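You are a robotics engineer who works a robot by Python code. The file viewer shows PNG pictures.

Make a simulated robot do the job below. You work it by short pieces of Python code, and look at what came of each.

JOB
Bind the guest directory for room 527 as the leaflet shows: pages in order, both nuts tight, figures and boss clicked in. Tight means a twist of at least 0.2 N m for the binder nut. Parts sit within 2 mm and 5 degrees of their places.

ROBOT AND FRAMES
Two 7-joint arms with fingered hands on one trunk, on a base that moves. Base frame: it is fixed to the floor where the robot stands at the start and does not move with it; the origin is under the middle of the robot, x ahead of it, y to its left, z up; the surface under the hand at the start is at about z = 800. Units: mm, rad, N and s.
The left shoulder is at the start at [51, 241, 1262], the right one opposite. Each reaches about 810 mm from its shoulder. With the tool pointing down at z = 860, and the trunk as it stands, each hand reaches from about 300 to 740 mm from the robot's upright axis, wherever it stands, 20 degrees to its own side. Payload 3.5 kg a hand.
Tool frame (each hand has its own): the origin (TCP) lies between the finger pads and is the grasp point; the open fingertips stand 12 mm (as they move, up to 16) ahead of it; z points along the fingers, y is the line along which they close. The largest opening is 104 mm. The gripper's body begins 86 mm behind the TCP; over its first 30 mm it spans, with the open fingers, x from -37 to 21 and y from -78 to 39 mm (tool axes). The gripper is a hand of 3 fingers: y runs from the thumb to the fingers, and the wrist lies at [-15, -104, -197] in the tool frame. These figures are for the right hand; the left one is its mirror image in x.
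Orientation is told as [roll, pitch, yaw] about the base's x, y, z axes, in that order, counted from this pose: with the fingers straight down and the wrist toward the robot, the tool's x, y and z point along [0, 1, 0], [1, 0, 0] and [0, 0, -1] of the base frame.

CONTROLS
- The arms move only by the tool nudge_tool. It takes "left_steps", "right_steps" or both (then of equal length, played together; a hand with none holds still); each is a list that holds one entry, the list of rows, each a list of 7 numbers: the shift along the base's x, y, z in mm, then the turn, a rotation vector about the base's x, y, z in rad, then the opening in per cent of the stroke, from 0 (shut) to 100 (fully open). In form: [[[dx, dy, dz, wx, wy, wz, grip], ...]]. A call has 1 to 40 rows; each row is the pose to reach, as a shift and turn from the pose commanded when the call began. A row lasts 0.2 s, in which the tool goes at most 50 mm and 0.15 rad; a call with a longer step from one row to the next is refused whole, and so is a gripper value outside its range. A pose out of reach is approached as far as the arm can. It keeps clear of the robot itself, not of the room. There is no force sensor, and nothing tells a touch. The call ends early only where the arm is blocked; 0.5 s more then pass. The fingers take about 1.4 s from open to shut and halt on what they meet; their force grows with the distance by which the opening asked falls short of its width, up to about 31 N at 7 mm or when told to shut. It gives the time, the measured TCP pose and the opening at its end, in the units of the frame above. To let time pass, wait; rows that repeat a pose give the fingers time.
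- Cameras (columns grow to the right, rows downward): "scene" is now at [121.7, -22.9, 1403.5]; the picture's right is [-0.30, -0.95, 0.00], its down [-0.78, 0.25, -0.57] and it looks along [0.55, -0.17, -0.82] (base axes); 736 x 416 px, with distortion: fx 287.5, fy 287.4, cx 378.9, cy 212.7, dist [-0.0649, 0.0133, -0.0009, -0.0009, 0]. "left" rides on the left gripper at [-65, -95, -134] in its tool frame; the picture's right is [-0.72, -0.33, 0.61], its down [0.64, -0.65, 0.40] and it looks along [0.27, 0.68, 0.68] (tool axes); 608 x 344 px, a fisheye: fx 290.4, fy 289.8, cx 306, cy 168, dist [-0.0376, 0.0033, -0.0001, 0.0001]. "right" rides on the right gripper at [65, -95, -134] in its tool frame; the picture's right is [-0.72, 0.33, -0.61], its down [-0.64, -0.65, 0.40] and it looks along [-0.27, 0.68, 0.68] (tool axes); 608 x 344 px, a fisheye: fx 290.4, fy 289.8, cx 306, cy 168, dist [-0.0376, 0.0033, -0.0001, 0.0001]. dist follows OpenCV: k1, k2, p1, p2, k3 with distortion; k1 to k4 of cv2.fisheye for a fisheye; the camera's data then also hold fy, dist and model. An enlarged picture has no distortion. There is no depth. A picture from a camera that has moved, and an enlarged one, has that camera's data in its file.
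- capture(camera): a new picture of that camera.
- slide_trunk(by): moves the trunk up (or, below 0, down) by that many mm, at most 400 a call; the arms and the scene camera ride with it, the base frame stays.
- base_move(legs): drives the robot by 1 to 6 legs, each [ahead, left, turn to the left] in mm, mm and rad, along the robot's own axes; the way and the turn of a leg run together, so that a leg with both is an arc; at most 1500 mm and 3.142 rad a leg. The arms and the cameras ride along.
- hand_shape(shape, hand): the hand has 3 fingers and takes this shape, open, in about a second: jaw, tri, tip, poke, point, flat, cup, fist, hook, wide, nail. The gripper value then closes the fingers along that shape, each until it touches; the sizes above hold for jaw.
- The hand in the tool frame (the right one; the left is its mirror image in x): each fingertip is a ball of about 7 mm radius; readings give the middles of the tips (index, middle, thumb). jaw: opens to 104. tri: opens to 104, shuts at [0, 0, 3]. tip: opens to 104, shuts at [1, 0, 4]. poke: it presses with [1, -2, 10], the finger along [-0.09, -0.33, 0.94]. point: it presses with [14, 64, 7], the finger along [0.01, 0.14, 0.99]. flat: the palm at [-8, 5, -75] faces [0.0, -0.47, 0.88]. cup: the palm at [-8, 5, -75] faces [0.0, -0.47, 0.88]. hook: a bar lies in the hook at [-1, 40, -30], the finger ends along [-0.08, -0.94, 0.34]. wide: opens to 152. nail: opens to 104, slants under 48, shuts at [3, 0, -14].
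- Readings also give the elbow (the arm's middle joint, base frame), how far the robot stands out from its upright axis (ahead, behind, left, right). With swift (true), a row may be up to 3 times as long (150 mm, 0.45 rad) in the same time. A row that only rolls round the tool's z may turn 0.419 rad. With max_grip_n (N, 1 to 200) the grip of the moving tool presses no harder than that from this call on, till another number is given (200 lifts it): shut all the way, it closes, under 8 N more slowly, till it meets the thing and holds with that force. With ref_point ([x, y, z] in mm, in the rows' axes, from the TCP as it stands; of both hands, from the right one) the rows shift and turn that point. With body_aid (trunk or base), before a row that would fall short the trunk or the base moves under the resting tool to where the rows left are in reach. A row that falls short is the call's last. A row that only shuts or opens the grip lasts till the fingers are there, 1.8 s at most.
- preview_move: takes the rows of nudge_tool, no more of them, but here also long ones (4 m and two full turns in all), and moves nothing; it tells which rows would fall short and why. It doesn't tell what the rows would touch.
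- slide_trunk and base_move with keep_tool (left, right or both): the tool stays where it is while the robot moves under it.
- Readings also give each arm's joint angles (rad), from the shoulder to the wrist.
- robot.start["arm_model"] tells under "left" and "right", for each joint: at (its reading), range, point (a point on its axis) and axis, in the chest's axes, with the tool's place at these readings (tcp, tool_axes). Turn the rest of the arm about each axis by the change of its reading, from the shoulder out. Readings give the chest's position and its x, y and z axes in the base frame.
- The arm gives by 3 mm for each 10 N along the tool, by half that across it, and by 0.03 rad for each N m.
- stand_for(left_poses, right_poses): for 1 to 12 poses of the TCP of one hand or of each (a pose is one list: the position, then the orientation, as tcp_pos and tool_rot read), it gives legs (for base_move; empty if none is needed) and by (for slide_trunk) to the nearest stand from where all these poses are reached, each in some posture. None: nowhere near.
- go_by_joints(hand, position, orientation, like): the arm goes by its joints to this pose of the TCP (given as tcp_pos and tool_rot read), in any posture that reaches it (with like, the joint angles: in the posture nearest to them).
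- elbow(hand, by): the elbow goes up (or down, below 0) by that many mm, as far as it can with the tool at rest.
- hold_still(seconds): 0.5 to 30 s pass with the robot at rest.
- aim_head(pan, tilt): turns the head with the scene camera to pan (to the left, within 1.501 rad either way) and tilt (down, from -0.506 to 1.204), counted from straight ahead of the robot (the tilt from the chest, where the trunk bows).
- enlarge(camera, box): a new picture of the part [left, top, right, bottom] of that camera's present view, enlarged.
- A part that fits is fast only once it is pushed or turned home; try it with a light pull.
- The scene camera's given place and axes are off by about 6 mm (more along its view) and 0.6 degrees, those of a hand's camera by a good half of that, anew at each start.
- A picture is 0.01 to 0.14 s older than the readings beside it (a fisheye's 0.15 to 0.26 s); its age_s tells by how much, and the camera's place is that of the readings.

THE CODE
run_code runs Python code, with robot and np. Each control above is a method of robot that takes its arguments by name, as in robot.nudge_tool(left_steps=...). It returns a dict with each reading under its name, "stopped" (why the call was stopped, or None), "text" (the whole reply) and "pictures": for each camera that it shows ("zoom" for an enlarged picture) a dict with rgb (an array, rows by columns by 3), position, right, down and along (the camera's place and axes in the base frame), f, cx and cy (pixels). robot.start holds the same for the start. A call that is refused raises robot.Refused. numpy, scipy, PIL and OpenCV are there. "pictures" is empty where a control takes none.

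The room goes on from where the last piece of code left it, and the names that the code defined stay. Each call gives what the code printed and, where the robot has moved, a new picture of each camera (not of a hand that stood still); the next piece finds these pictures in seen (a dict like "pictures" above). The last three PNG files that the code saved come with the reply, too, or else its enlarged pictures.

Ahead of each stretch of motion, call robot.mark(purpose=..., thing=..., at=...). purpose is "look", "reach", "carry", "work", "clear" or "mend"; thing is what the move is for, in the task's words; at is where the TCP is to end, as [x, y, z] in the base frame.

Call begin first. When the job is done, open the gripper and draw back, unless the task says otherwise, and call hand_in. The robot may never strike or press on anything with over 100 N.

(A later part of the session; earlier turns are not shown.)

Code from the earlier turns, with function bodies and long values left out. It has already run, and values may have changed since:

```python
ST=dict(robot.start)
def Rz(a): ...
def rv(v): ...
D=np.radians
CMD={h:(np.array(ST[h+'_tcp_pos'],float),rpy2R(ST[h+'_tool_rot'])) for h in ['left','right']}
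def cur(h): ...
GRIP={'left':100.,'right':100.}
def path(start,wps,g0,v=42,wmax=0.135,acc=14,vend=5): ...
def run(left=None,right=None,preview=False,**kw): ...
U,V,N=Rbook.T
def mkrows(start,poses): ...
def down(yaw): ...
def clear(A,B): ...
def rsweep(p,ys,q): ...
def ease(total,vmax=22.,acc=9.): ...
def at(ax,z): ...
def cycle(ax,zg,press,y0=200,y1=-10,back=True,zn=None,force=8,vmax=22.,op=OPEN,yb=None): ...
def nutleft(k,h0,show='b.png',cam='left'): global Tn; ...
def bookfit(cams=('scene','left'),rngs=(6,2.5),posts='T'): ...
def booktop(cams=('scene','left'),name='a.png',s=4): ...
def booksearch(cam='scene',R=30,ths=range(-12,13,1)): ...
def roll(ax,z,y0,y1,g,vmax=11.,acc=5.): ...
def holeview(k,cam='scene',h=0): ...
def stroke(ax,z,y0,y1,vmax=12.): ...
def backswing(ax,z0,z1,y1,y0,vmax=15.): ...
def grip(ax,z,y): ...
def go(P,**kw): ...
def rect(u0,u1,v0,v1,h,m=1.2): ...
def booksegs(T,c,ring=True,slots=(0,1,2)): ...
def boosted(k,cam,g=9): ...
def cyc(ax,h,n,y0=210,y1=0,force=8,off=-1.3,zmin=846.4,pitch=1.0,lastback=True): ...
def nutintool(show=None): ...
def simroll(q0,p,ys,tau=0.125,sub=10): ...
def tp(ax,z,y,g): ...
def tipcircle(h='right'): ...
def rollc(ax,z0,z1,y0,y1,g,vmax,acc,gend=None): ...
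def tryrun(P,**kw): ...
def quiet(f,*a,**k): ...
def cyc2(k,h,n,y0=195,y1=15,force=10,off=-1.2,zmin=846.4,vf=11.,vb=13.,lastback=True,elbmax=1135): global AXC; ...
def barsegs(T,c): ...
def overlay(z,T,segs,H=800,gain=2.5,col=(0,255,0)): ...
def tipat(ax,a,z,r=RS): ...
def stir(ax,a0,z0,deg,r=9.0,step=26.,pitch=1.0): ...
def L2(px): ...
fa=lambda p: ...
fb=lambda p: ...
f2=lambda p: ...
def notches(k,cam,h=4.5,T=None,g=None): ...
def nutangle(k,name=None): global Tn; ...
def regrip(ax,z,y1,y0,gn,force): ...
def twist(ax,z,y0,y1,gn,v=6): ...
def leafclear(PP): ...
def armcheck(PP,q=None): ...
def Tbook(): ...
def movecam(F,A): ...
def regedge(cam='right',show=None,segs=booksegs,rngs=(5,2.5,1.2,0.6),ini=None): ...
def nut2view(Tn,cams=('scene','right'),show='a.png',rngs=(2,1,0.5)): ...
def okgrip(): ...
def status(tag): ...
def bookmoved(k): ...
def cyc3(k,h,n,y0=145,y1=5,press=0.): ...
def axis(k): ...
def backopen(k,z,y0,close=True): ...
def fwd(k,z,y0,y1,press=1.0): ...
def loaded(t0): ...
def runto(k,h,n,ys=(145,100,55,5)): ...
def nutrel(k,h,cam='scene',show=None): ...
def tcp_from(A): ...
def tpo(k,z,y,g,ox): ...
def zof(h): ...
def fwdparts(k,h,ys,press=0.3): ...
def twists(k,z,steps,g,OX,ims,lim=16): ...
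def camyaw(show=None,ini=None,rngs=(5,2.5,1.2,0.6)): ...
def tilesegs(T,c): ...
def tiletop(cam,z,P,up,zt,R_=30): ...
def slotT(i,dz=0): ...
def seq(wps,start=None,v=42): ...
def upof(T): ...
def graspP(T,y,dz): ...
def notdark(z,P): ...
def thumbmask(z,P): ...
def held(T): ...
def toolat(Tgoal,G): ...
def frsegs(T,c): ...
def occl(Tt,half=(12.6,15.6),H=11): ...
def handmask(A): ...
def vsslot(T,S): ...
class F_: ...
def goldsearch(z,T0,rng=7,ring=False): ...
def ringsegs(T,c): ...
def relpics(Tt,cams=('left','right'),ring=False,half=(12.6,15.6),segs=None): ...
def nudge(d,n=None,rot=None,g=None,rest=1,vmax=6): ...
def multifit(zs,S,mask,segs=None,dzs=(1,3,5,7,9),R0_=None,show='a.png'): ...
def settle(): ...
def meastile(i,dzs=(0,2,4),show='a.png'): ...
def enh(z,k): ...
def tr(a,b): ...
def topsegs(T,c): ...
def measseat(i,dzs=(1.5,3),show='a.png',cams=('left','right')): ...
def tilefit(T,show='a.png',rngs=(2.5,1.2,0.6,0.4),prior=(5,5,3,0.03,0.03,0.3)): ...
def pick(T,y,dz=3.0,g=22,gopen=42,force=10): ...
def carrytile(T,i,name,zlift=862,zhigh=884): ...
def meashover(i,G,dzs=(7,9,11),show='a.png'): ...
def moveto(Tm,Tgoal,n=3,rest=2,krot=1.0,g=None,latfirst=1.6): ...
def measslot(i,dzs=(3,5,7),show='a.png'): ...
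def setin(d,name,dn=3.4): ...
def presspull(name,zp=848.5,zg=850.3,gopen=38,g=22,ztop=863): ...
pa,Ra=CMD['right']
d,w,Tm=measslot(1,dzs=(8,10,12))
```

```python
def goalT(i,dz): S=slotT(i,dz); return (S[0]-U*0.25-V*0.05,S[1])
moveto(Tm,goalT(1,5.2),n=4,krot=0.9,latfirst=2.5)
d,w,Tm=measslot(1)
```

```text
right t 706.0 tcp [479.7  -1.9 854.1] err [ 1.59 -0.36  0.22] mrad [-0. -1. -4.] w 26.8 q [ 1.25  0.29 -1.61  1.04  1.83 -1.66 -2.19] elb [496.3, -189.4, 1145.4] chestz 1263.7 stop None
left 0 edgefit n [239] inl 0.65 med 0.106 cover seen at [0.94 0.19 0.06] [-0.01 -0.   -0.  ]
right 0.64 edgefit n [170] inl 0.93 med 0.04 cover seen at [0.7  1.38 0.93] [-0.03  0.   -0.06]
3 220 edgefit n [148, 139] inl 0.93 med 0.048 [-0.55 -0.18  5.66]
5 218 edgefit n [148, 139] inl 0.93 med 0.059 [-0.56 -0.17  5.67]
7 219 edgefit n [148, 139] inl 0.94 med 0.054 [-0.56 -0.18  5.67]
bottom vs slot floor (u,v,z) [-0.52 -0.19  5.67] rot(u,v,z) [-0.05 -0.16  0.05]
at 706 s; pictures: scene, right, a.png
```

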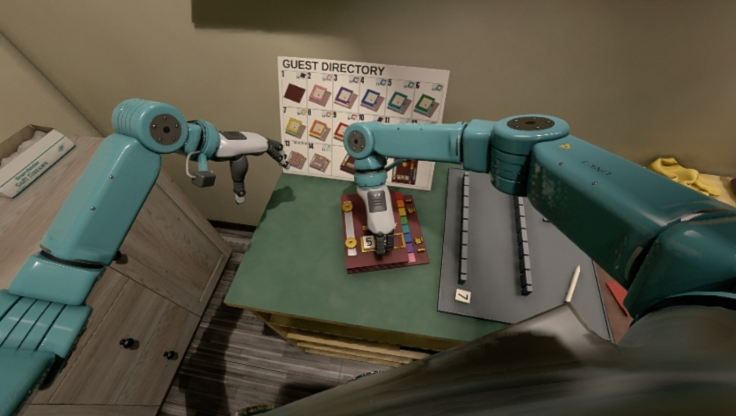

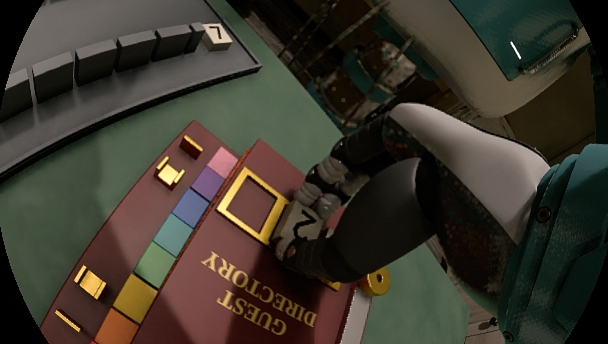

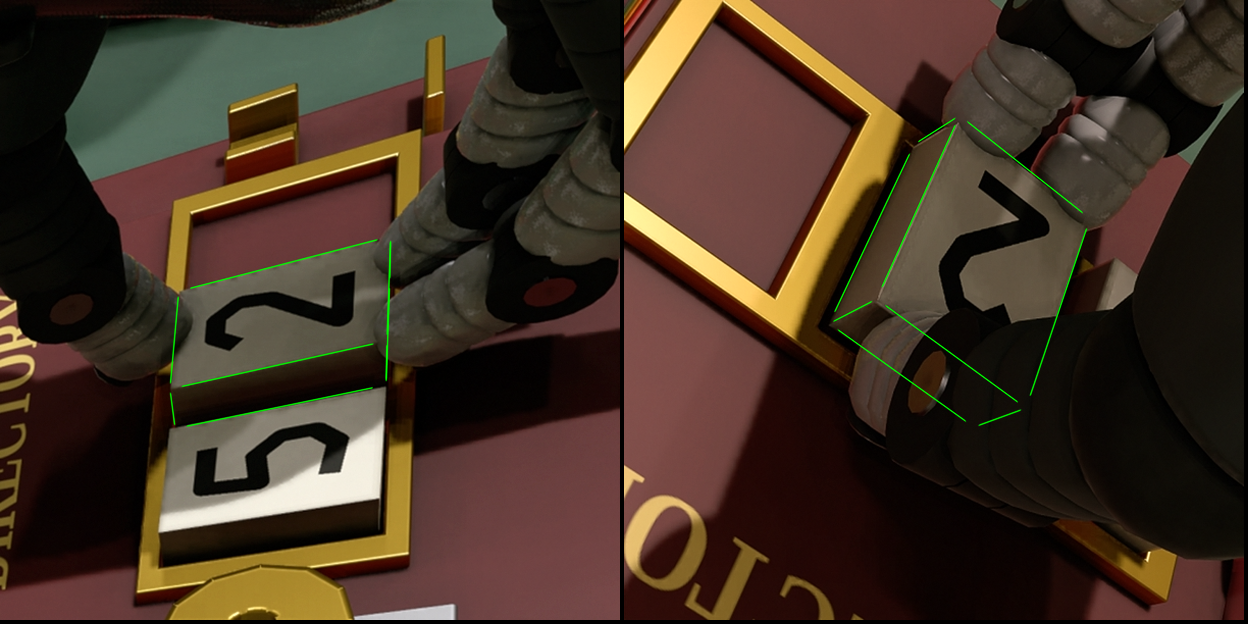

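```python
pa,Ra=CMD['right']; pc=pa+U*0.25+V*0.1
go([(pc-[0,0,dz],Ra,22) for dz in (1,2,3,4,5,5,5)])
d,w,Tm=measslot(1,dzs=(2,3.4,5)); measseat(1,dzs=(2,3.5),show='b.png');
```

```text
right t 707.5 tcp [479.1  -1.3 850.3] err [0.79 0.43 1.42] mrad [-0. -1. -4.] w 26.9 q [ 1.25  0.29 -1.61  1.03  1.83 -1.65 -2.2 ] elb [499.7, -189.8, 1141.1] chestz 1263.7 stop None
left 0 edgefit n [246] inl 0.72 med 0.105 cover seen at [1.   0.32 0.06] [-0.01 -0.   -0.  ]
right 0.62 edgefit n [172] inl 0.97 med 0.015 cover seen at [0.87 2.31 0.77] [-0.    0.   -0.03]
2 168 edgefit n [117, 145] inl 0.81 med 0.074 [-0.12 -0.09  2.83]
3.4 170 edgefit n [117, 145] inl 0.82 med 0.073 [-0.11 -0.08  2.82]
5 172 edgefit n [117, 145] inl 0.88 med 0.084 [-0.12 -0.09  2.82]
bottom vs slot floor (u,v,z) [-0.19  0.01  2.82] rot(u,v,z) [0.52 0.33 0.38]
2 128 edgefit n [94, 89] inl 0.77 med 0.052 [0.08 0.04 2.64]
3.5 128 edgefit n [94, 88] inl 0.77 med 0.042 [0.09 0.03 2.6 ]
bottom vs slot floor (u,v,z) [0.2  0.05 2.59] rot(u,v,z) [ 0.08 -0.59 -0.01]
at 708 s; pictures: scene, right, a.png, b.png
```

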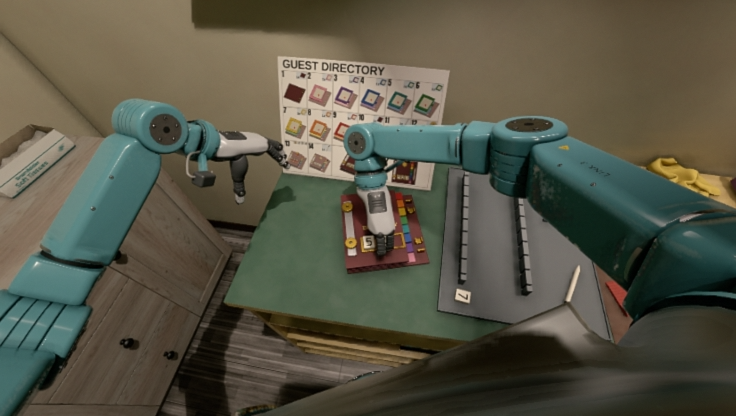

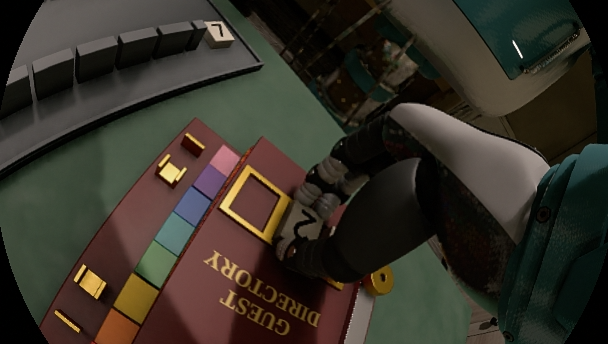

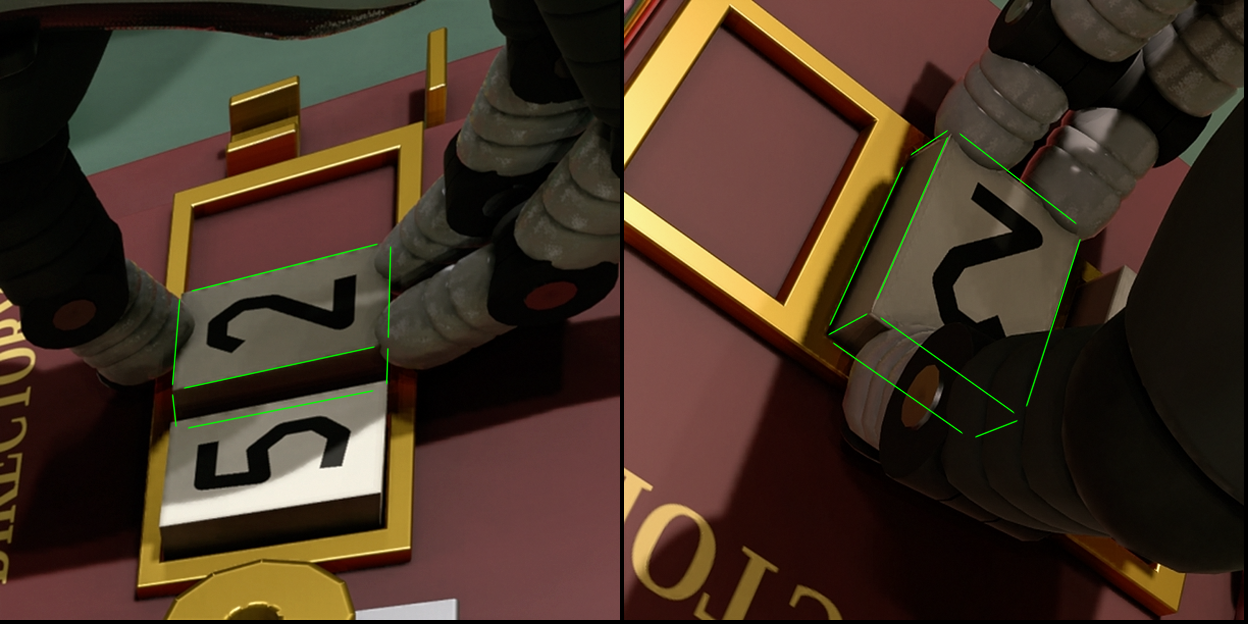

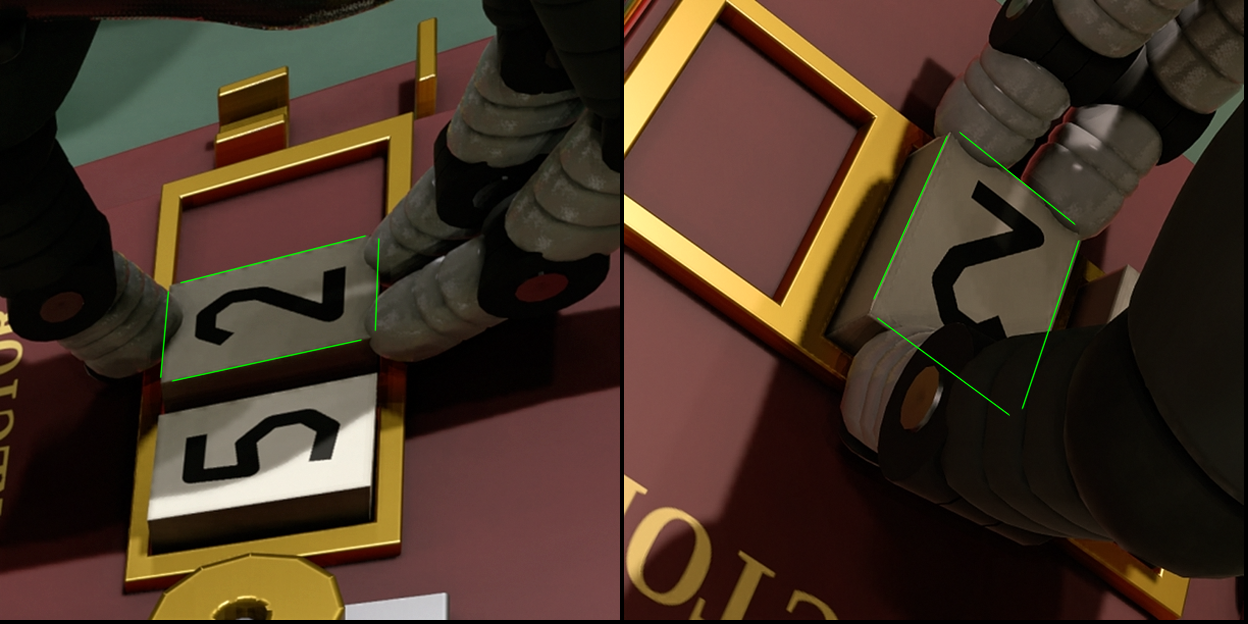

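```python
robot.mark(purpose='work',thing='figure 2',at=[float(x) for x in CMD['right'][0]])
pa,Ra=CMD['right']
go([(pa-[0,0,dz],Ra,22) for dz in (1.3,2.6,2.6,2.6)])
z0=cur('right')[0][2]
go([(at(pa,zz),Ra,22) for zz in (z0-2,z0-0.5,z0+0.5,z0+1.3,z0+2.1,z0+2.8,z0+2.8,z0+2.8)],max_grip_n=4)
d,w,Tm=measslot(1,dzs=(2,3.4,5)); measseat(1,dzs=(2,3.5,5),show='b.png');
```

```text
right t 708.4 tcp [479.   -1.3 849.9] err [0.69 0.43 3.62] mrad [ 3.  1. -2.] w 26.7 q [ 1.25  0.29 -1.61  1.03  1.83 -1.66 -2.2 ] elb [497.9, -192.8, 1140.7] chestz 1263.8 stop None
right t 710.1 tcp [479.7  -3.  851.6] err [ 1.39 -1.27 -1.1 ] mrad [ 1. -0. -3.] w 26.9 q [ 1.25  0.29 -1.61  1.04  1.83 -1.66 -2.19] elb [501.8, -192.8, 1141.4] chestz 1263.7 stop None
left 0 edgefit n [253] inl 0.71 med 0.104 cover seen at [0.79 0.2  0.06] [-0.01 -0.   -0.  ]
right 0.62 edgefit n [165] inl 0.95 med 0.022 cover seen at [1.   1.75 0.83] [-0.02  0.   -0.07]
2 170 edgefit n [118, 146] inl 0.81 med 0.078 [-0.08 -0.09  2.76]
3.4 172 edgefit n [117, 147] inl 0.81 med 0.075 [-0.08 -0.08  2.76]
5 172 edgefit n [118, 146] inl 0.82 med 0.071 [-0.08 -0.09  2.77]
bottom vs slot floor (u,v,z) [-0.13  0.03  2.75] rot(u,v,z) [0.56 0.27 0.35]
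2 132 edgefit n [96, 83] inl 0.8 med 0.051 [ 0.11 -0.02  2.6 ]
3.5 131 edgefit n [96, 83] inl 0.79 med 0.049 [ 0.11 -0.03  2.59]
5 128 edgefit n [96, 83] inl 0.79 med 0.043 [ 0.12 -0.02  2.6 ]
bottom vs slot floor (u,v,z) [0.18 0.01 2.6 ] rot(u,v,z) [ 0.04 -0.39 -0.09]
at 710 s; pictures: scene, a.png, b.png
```

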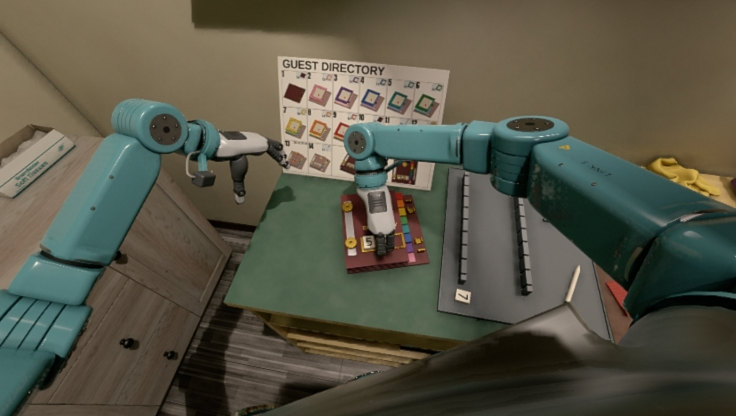

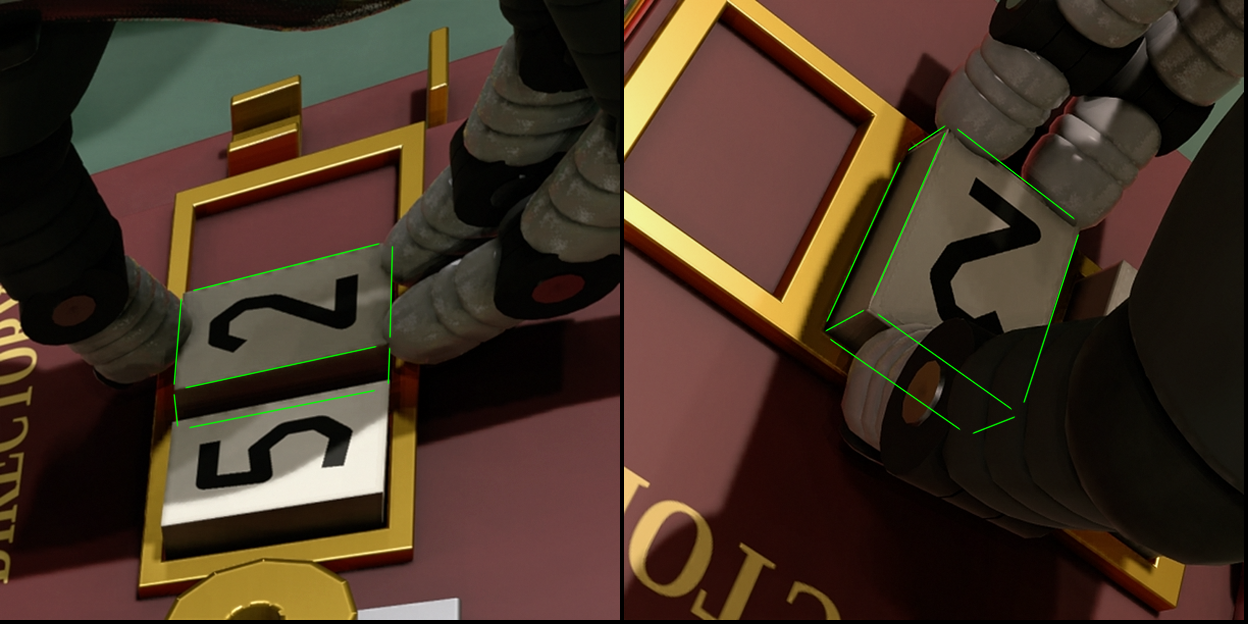

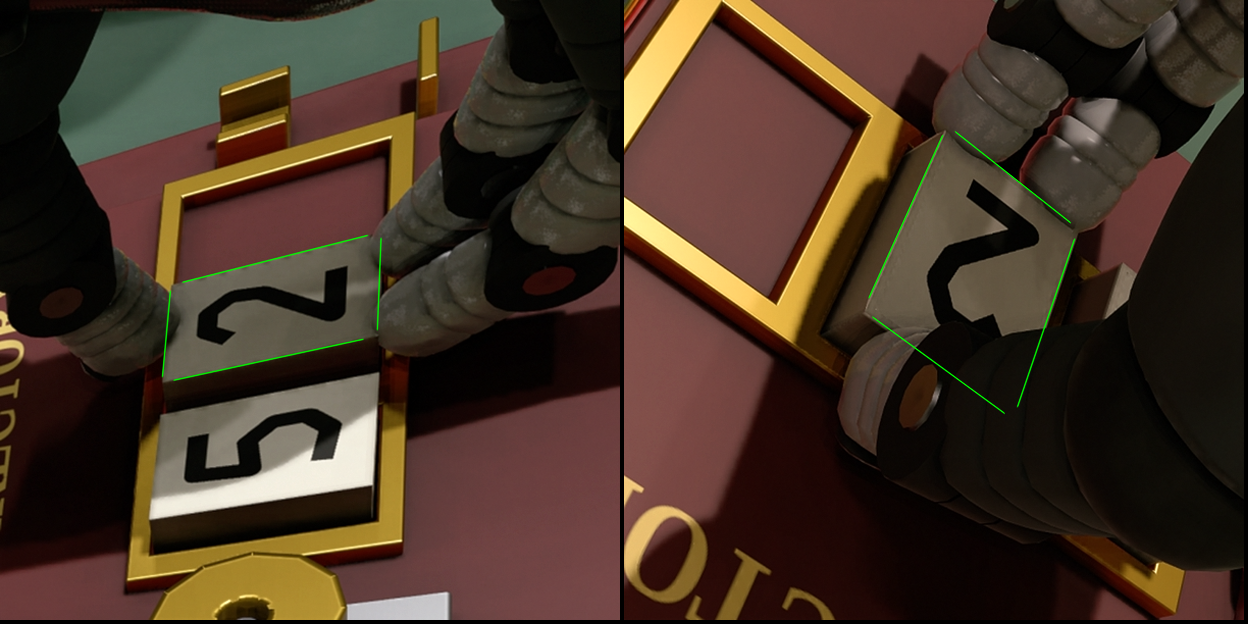

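```python
pa,Ra=CMD['right']
go([(pa,Ra,32),(at(pa,850.5),Ra,33),(at(pa,849.4),Ra,33)]+[(at(pa,849.4),Ra,22)]*4,max_grip_n=4)
go([(at(pa,849.4+dz),Ra,22) for dz in (0.9,1.8,2.6,3.4,3.4,3.4)])
measseat(1,dzs=(2,3.5,5),show='b.png');
```

```text
right t 712.8 tcp [478.7  -1.6 849.8] err [0.39 0.13 0.4 ] mrad [ 3.  2. -2.] w 25.7 q [ 1.24  0.29 -1.61  1.03  1.83 -1.66 -2.2 ] elb [498.1, -190.9, 1139.5] chestz 1263.7 stop None
right t 714.1 tcp [480.9  -1.6 851.4] err [ 2.59  0.13 -1.4 ] mrad [ 1. -0. -2.] w 25.0 q [ 1.25  0.29 -1.61  1.04  1.83 -1.66 -2.2 ] elb [497.2, -191.0, 1144.9] chestz 1263.7 stop None
2 128 edgefit n [95, 82] inl 0.8 med 0.05 [ 0.12 -0.07  2.65]
3.5 131 edgefit n [95, 83] inl 0.8 med 0.042 [ 0.12 -0.06  2.63]
5 132 edgefit n [95, 83] inl 0.81 med 0.038 [ 0.12 -0.06  2.63]
bottom vs slot floor (u,v,z) [ 0.24 -0.03  2.61] rot(u,v,z) [ 0.15 -0.63 -0.16]
at 714 s; pictures: scene, b.png
```

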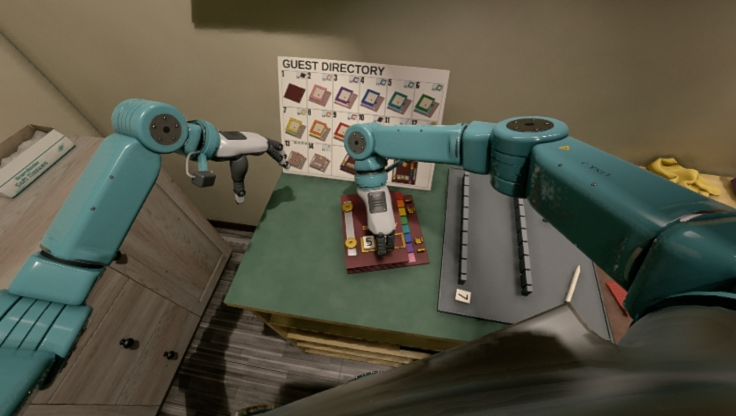

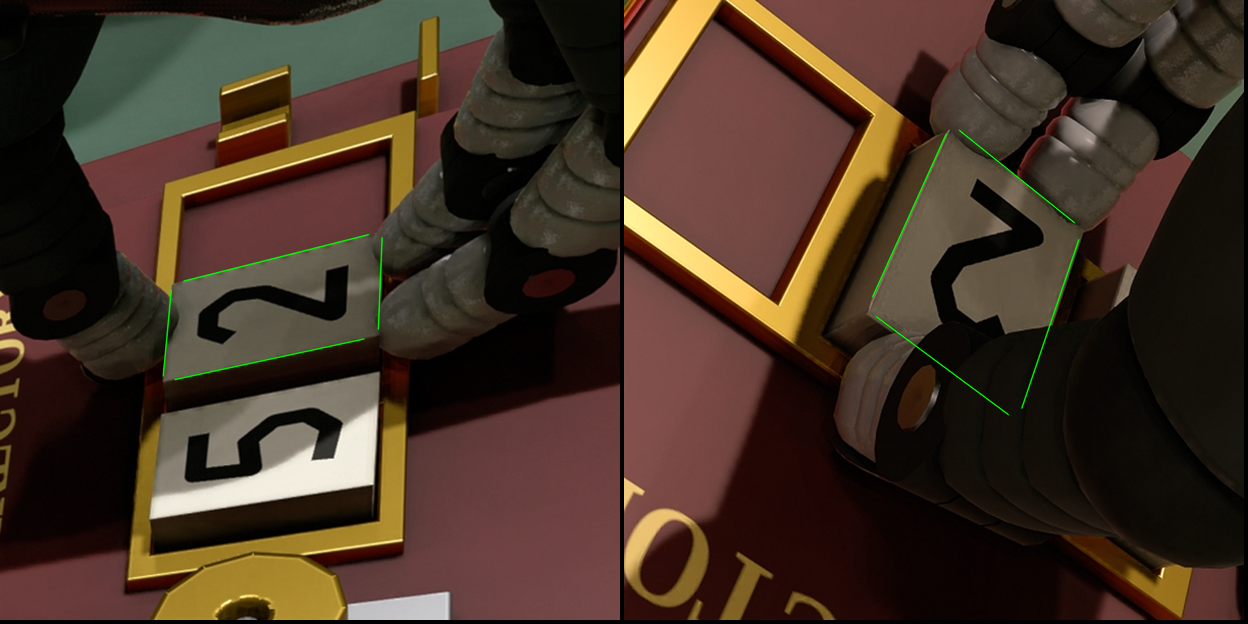

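```python
pa,Ra=CMD['right']
go([(pa+[0,0,dz],Ra,22) for dz in (1,2,3,3,3)]); print(ST['right_fingertips'])
measseat(1,dzs=(2,3.5,5),show='b.png');
```

```text
right t 715.2 tcp [479.2  -1.5 855.6] err [ 0.89  0.23 -0.2 ] mrad [ 1. -0. -2.] w 25.0 q [ 1.25  0.3  -1.6   1.06  1.83 -1.66 -2.18] elb [499.7, -192.4, 1144.3] chestz 1263.7 stop None
[[6.2, 18.5, 4.3], [-11.0, 19.8, 3.9], [-1.0, -22.2, 3.1]]
2 96 edgefit n [85, 65] inl 0.75 med 0.062 [ 0.79 -0.55  0.82]
3.5 63 edgefit n [80, 42] inl 0.7 med 0.118 [ 0.24 -0.97  1.51]
5 85 edgefit n [60, 65] inl 0.85 med 0.05 [ 1.02 -1.23  2.23]
bottom vs slot floor (u,v,z) [ 1.36 -0.21  0.84] rot(u,v,z) [ 1.71 -2.78  0.18]
at 715 s; pictures: scene, right, b.png
```

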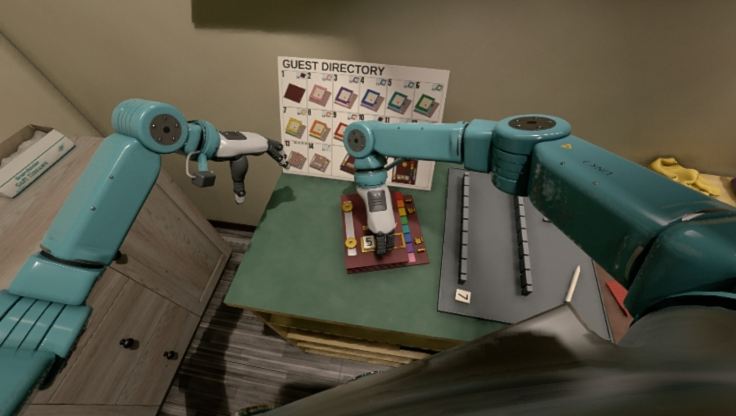

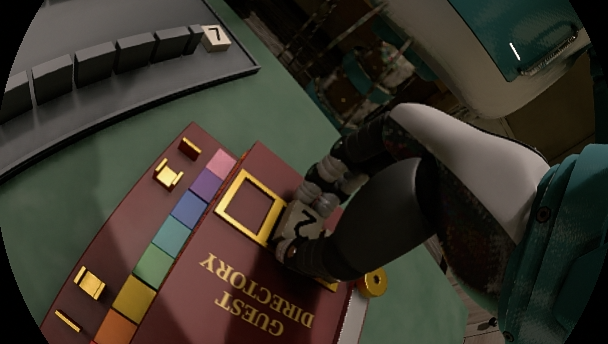

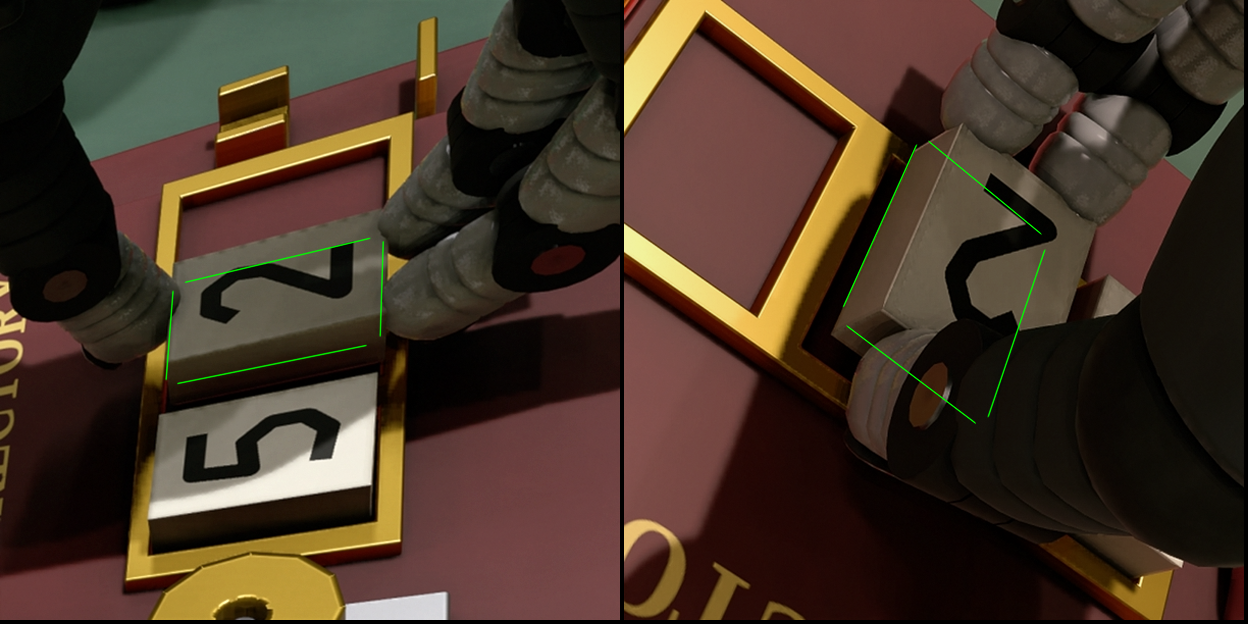

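```python
robot.mark(purpose='mend',thing='figure 2',at=[float(x) for x in CMD['right'][0]-[0,0,7]])
d,w,Tm=measslot(1,dzs=(6,8,10))
```

```text
left 0 edgefit n [248] inl 0.59 med 0.105 cover seen at [1.01 0.19 0.07] [-0.01 -0.   -0.01]
right 0.64 edgefit n [214] inl 0.88 med 0.066 cover seen at [4.14 1.76 0.19] [ 0.04 -0.07 -0.08]
6 176 edgefit n [185, 111] inl 0.76 med 0.09 [ 1.1  -1.04  6.72]
8 210 edgefit n [167, 160] inl 0.86 med 0.077 [-0.77 -0.87  8.53]
10 214 edgefit n [166, 160] inl 0.86 med 0.074 [-0.77 -0.9   8.52]
bottom vs slot floor (u,v,z) [-0.69 -0.77  8.52] rot(u,v,z) [ 0.66 -0.45  0.71]
at 715 s; pictures: a.png
```

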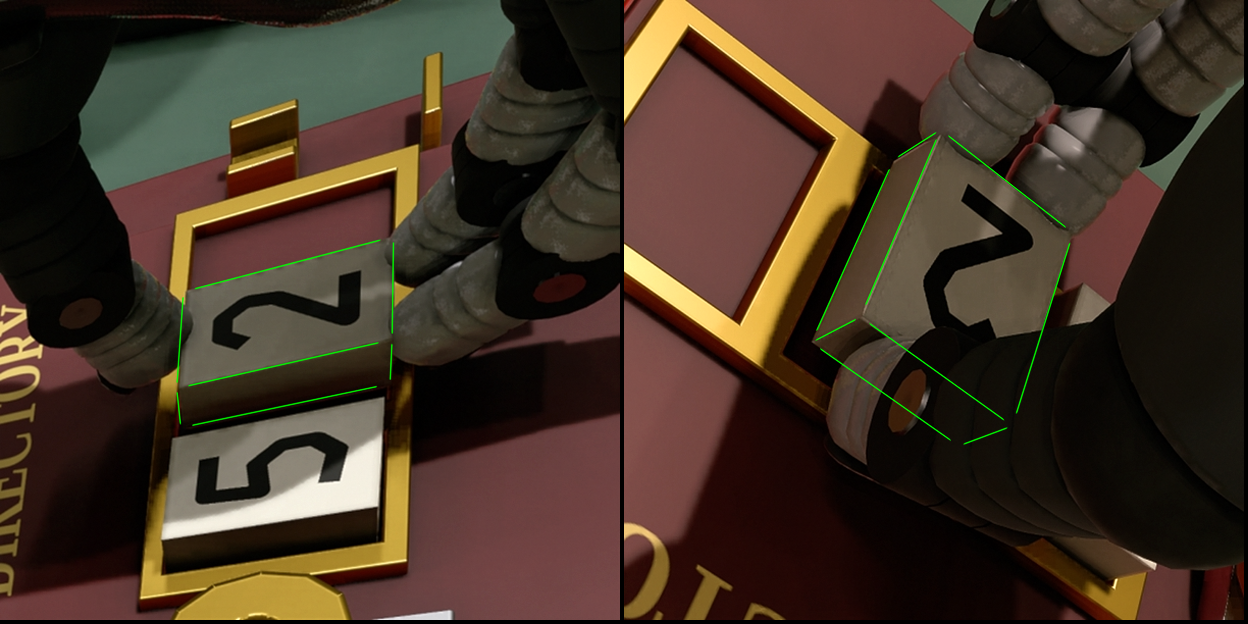

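```python
pa,Ra=CMD['right']; pc=pa+U*0.45+V*0.7; Rc=rv(-N*D(0.5))@Ra
go([(pa+[0,0,1.5],Ra,22),(pc+[0,0,2.5],Rc,22),(pc+[0,0,1],Rc,22),(pc-[0,0,1],Rc,22),(pc-[0,0,2.6],Rc,22),(pc-[0,0,2.6],Rc,22),(pc-[0,0,2.6],Rc,22)],max_grip_n=8)
d,w,Tm=measslot(1,dzs=(4,6,8))
```

```text
right t 716.7 tcp [480.1  -1.1 852.4] err [ 0.97  0.75 -0.8 ] mrad [ 1. -0.  7.] w 24.8 q [ 1.25  0.29 -1.6   1.04  1.82 -1.66 -2.19] elb [497.1, -189.4, 1144.8] chestz 1263.7 stop None
left 0 edgefit n [244] inl 0.66 med 0.106 cover seen at [0.9  0.18 0.06] [-0.01 -0.   -0.  ]
right 0.63 edgefit n [208] inl 0.88 med 0.017 cover seen at [2.13 1.8  0.12] [ 0.06 -0.05 -0.02]
4 203 edgefit n [138, 156] inl 0.82 med 0.065 [0.25 0.17 5.61]
6 203 edgefit n [137, 155] inl 0.82 med 0.057 [0.25 0.17 5.62]
8 204 edgefit n [137, 155] inl 0.82 med 0.051 [0.25 0.17 5.62]
bottom vs slot floor (u,v,z) [0.11 0.12 5.63] rot(u,v,z) [-0.23  0.79 -0.44]
at 717 s; pictures: scene, right, a.png
```

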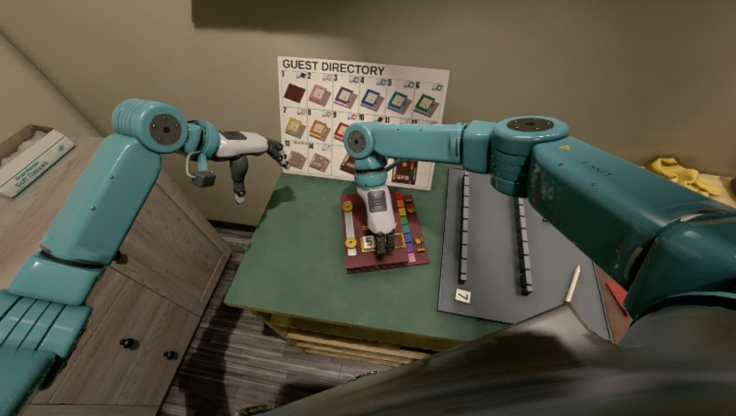

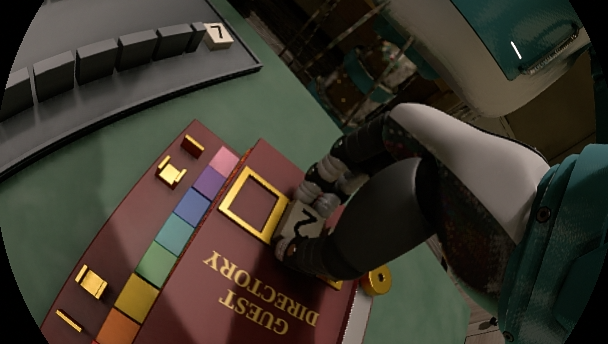

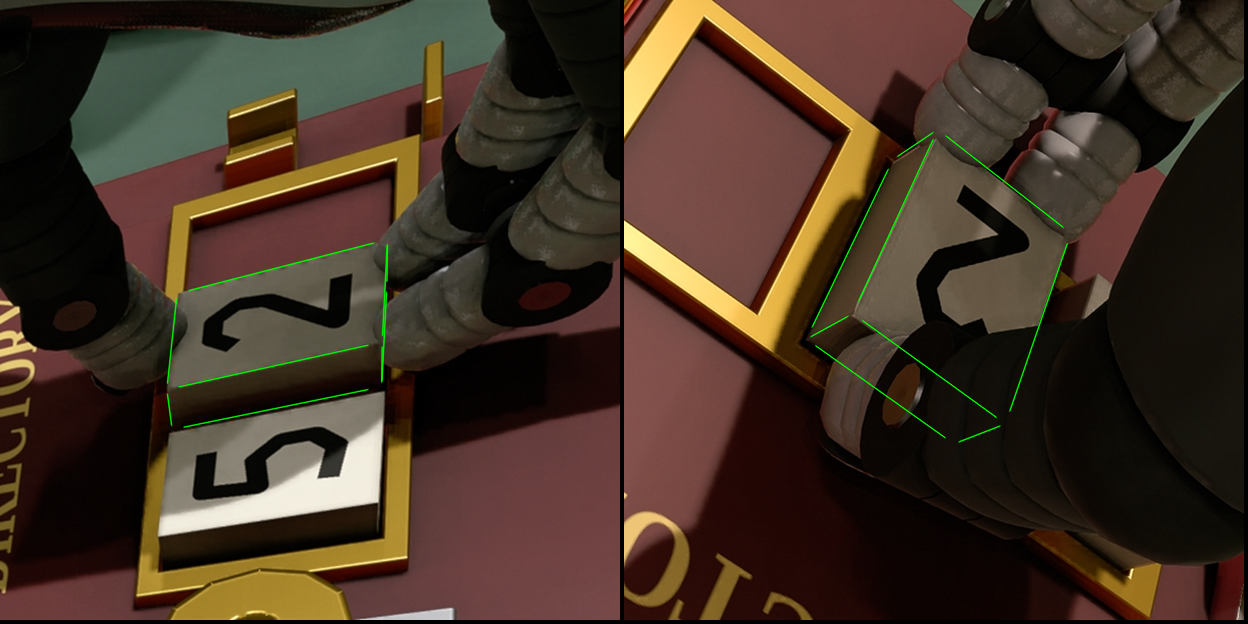

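```python
pa,Ra=CMD['right']; pc=pa-U*0.3-V*0.15
go([(pc-[0,0,dz],Ra,22) for dz in (1,2,3.2,4.5,6,6,6)])
measseat(1,dzs=(2,3.5,5),show='b.png');
```

```text
right t 718.4 tcp [480.1  -1.7 848.8] err [ 1.23 -0.06  1.6 ] mrad [1. 5. 1.] w 25.1 q [ 1.24  0.29 -1.6   1.02  1.82 -1.66 -2.2 ] elb [497.6, -191.2, 1143.3] chestz 1263.8 stop None
2 134 edgefit n [103, 80] inl 0.82 med 0.044 [0.05 0.02 2.69]
3.5 135 edgefit n [103, 80] inl 0.82 med 0.046 [0.04 0.03 2.69]
5 136 edgefit n [103, 80] inl 0.81 med 0.038 [0.05 0.01 2.68]
bottom vs slot floor (u,v,z) [0.16 0.02 2.67] rot(u,v,z) [ 0.   -0.56 -0.81]
at 718 s; pictures: scene, right, b.png
```

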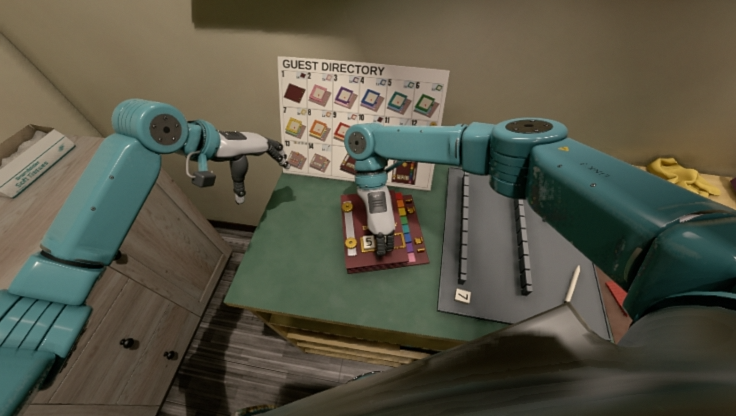

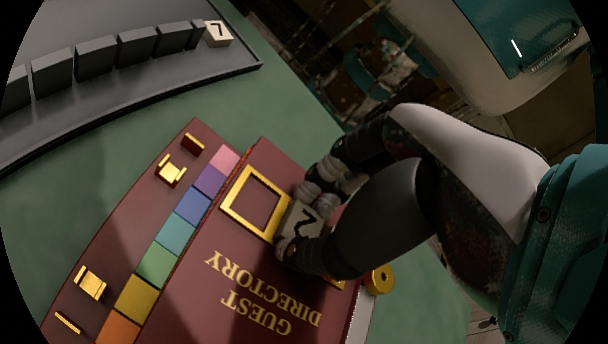

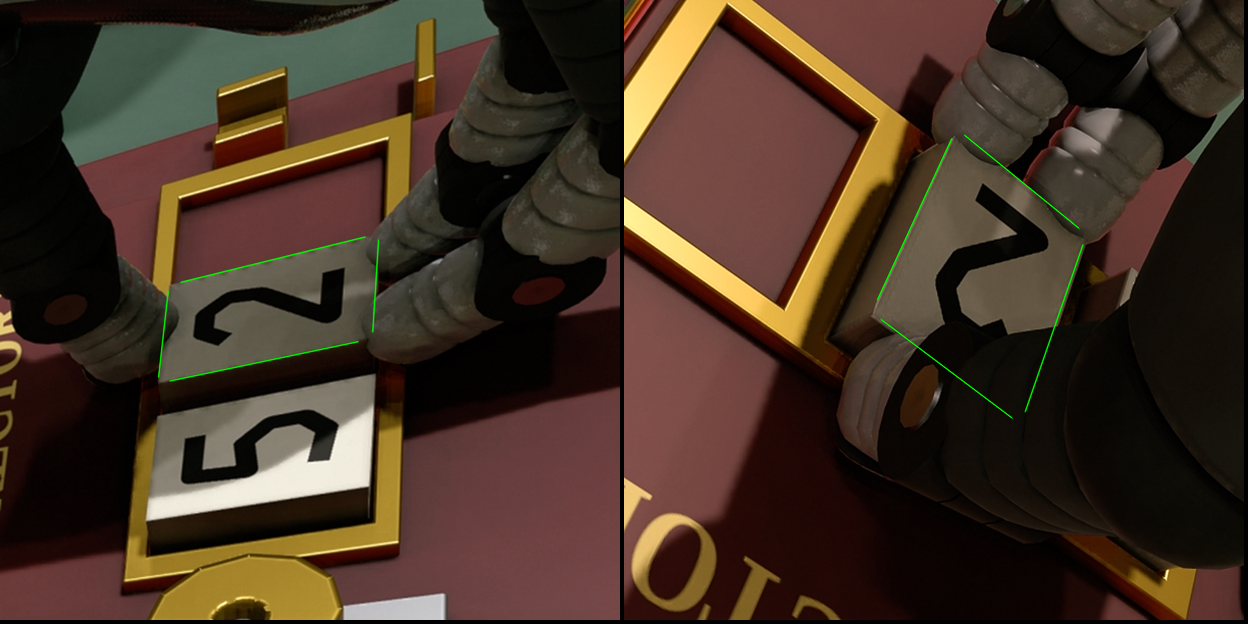

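```python
def unhand(zt=864,gopen=38):
    pa,Ra=CMD['right']; pd=at(pa,cur('right')[0][2]); g=GRIP['right']
    return [(pd,Ra,g+7),(pd+[0,0,0.7],Ra,g+12),(pd+[0,0,3],Ra,gopen),(at(pd,zt-6),Ra,gopen),(at(pd,zt),Ra,gopen-8),(at(pd,zt),Ra,18),(at(pd,zt),Ra,6)]
def presspull(name,zp=849,zg=850.0,gopen=38,g=22,zt=864,first=True,f=1,pull=4.5):
    pa,Ra=CMD['right']; robot.mark(purpose='work',thing=name,at=[float(x) for x in at(pa,zp)])
    P=unhand(zt,gopen) if first else []
    go(P+[(at(pa,zz),Ra,3) for zz in list(np.linspace(zt,zp,7)[1:])+[zp,zp]],max_grip_n=20)
    pc=pa; ztop=zt-1; P=[(at(pc,ztop-9),Ra,4),(at(pc,ztop-3),Ra,8),(at(pc,ztop),Ra,22),(at(pc,ztop),Ra,gopen-2),(at(pc,ztop-3),Ra,gopen),(at(pc,zg+3.7),Ra,gopen),(at(pc,zg),Ra,gopen-3),(at(pc,zg),Ra,gopen-6)]
    go(P); go([(at(pc,zg),Ra,g)]*5,max_grip_n=f)
    go([(at(pc,zg+dz),Ra,g) for dz in list(np.linspace(0,pull,6)[1:])+[pull,pull]])
presspull('figure 2'); print(ST['right_fingertips'])
measseat(1,dzs=(2,3.5,5,7),show='b.png');
```

```text
right t 723.9 tcp [479.7  -0.  858.8] err [0.83 1.64 9.8 ] mrad [ 3. -2. -2.] w 4.5 q [ 1.25  0.29 -1.58  1.04  1.82 -1.67 -2.18] elb [500.0, -191.2, 1144.2] chestz 1264.1 stop None
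right t 726.6 tcp [480.5  -3.3 849.3] err [ 1.63 -1.66 -0.7 ] mrad [ 2.  1. -4.] w 33.2 q [ 1.25  0.29 -1.61  1.03  1.83 -1.65 -2.2 ] elb [499.2, -191.6, 1142.9] chestz 1263.5 stop None
right t 728.1 tcp [480.7  -3.3 849.3] err [ 1.83 -1.66 -0.7 ] mrad [ 3. -1. -4.] w 27.3 q [ 1.25  0.29 -1.61  1.03  1.83 -1.65 -2.2 ] elb [499.2, -191.6, 1142.9] chestz 1263.4 stop None
right t 729.5 tcp [480.1  -2.5 853.7] err [ 1.23 -0.86 -0.8 ] mrad [ 2.  1. -4.] w 27.9 q [ 1.25  0.29 -1.61  1.04  1.83 -1.66 -2.19] elb [500.3, -191.7, 1143.9] chestz 1263.5 stop None
[[5.8, 20.0, 4.3], [-11.0, 21.1, 4.4], [0.0, -22.5, 3.5]]
2 133 edgefit n [94, 77] inl 0.84 med 0.037 [ 0.02 -0.11  2.72]
3.5 133 edgefit n [93, 77] inl 0.85 med 0.035 [ 0.03 -0.12  2.68]
5 134 edgefit n [93, 77] inl 0.85 med 0.03 [ 0.02 -0.12  2.71]
7 136 edgefit n [93, 77] inl 0.85 med 0.025 [ 0.02 -0.11  2.71]
bottom vs slot floor (u,v,z) [ 0.09 -0.06  2.71] rot(u,v,z) [ 0.33 -0.36 -0.89]
at 730 s; pictures: scene, right, b.png
```

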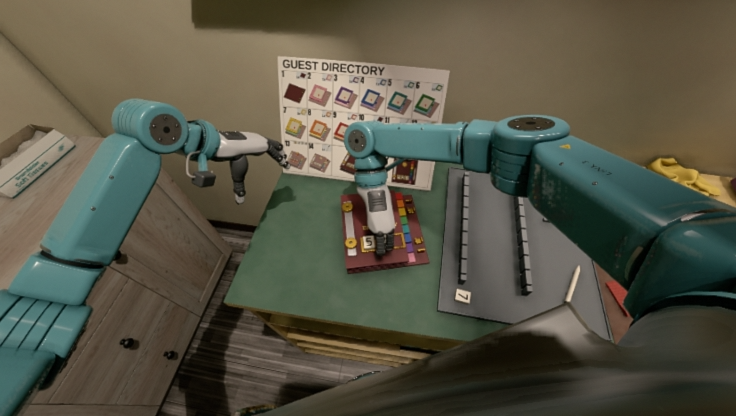

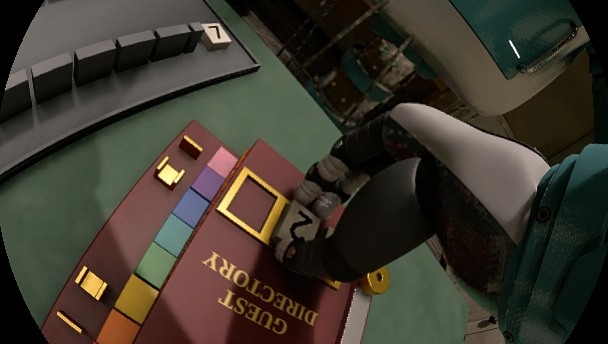

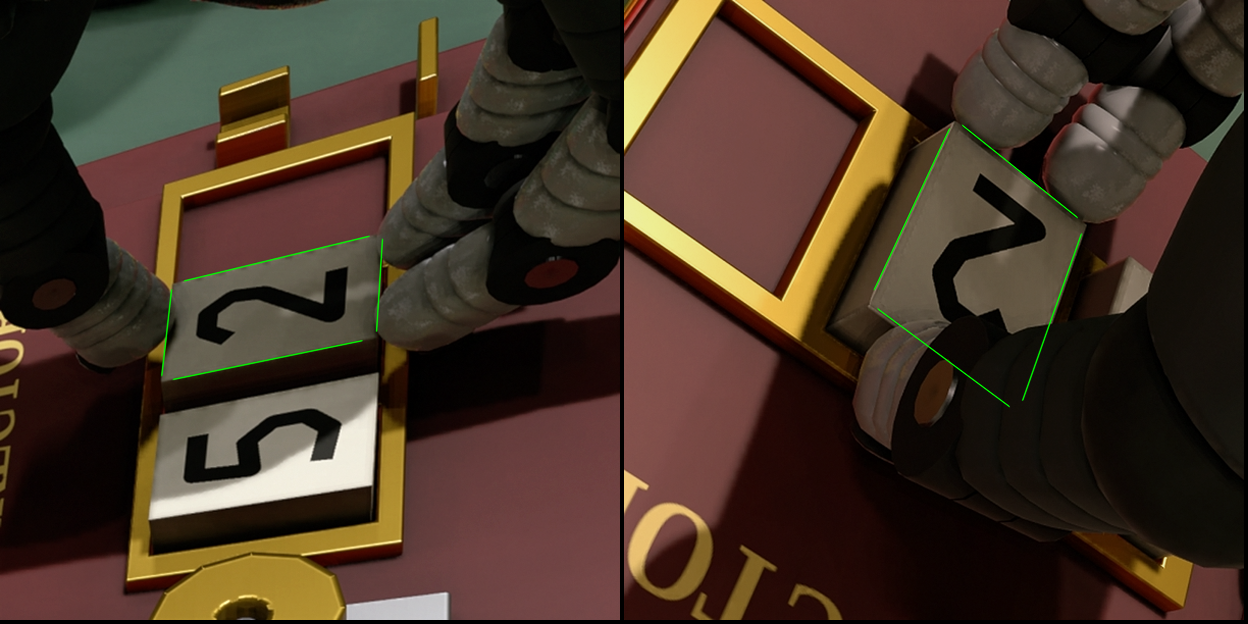

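```python
T7=(np.array([412.8,-196.3,819.0]),Rz(D(-90.2-90))); y7=upof(T7)+180; ph,Rh=graspP(T7,y7,24)
pa,Ra=CMD['right']
P=[(pa,Ra,34)]+path((pa,Ra),[dict(p=at(pa,880),R=Ra,g=42,r=14),dict(p=at(ph,868),R=down(y7+4),g=46,r=20),dict(p=ph,R=Rh,g=46,v=16)],36,v=42); P+=[P[-1]]*2
armcheck(P)
if run(right=mkrows(CMD['right'],P),preview=True):
    robot.mark(purpose='reach',thing='figure 7',at=[float(x) for x in graspP(T7,y7,3)[0]])
    go(P,max_grip_n=10)
    T7=tilefit(T7,rngs=(2.5,1.5,0.8,0.4),prior=(5,5,1.5,0.004,0.004,0.1))
```

```text
left clear 117 leaflet 138 ik err 0.0 max joint speed 1.5 min|q6| 0.35 q end [ 0.7   1.46 -1.6   2.3   0.48 -0.35  0.35] elbow [ 437. -521. 1212.]
21 rows; every row is in reach
right t 734.5 tcp [ 411.5 -195.8  841.9] err [ 0.7   0.49 -1.1 ] mrad [-3. -1.  1.] w 46.7 q [ 0.66  1.46 -1.55  2.3   0.5  -0.36  0.34] elb [438.9, -523.4, 1211.0] chestz 1264.0 stop None
edgefit n [197] inl 0.98 med 0.021
tile [ 413.44 -195.54  820.87] up -90.32 | in tool [-1.92  0.33 21.03] tilt [ 0.03 -0.16] yaw 0.16
at 735 s; pictures: scene, right, a.png
```

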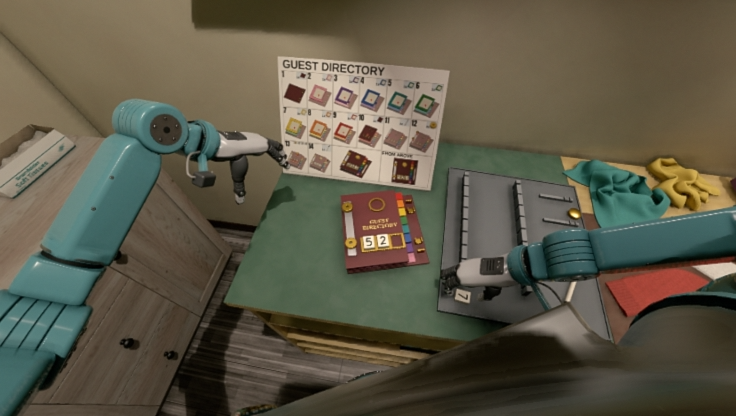

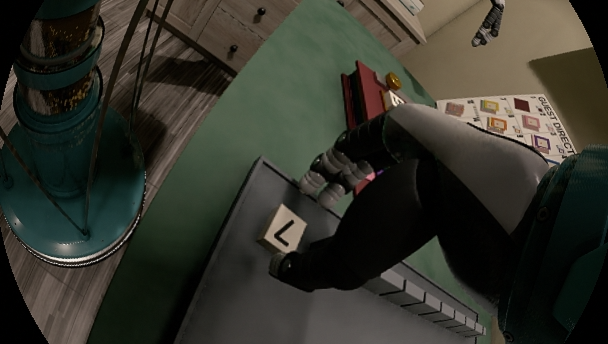

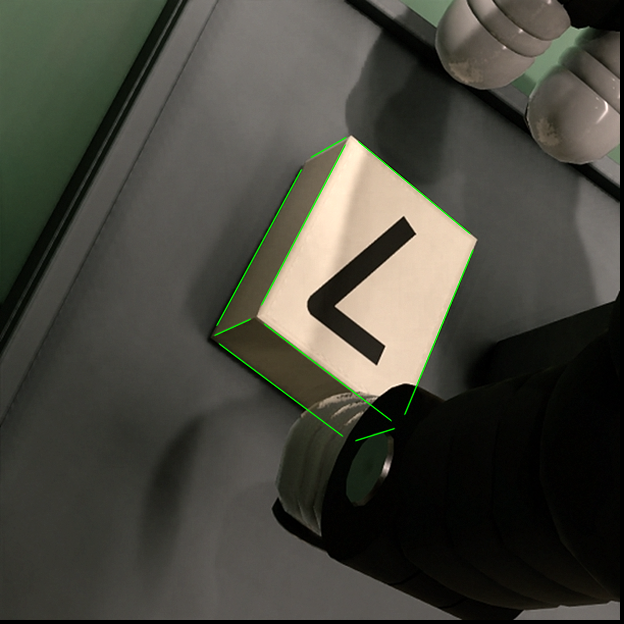

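```python
T7=(np.array([413.8,-194.9,819.8]),T7[1])
pick(T7,upof(T7)+180,dz=3.6)
T7=tilefit(T7,rngs=(2,1,0.5),prior=(5,5,1.5,0.03,0.03,0.1))
```

```text
right t 737.6 tcp [ 411.5 -195.8  823.3] err [ 0.05 -0.66 -0.1 ] mrad [-3. -1.  3.] w 27.2 q [ 0.62  1.41 -1.54  2.24  0.43 -0.34  0.38] elb [440.7, -515.1, 1196.5] chestz 1263.9 stop None
[[6.3, 18.0, 4.1], [-10.7, 19.8, 4.3], [0.0, -21.8, 3.0]]
edgefit n [145] inl 0.97 med 0.031
tile [ 412.54 -197.22  818.77] up -88.64 | in tool [-1.04 -1.41  4.54] tilt [ 0.2 -0. ] yaw -1.53
at 738 s; pictures: scene, right, a.png
```

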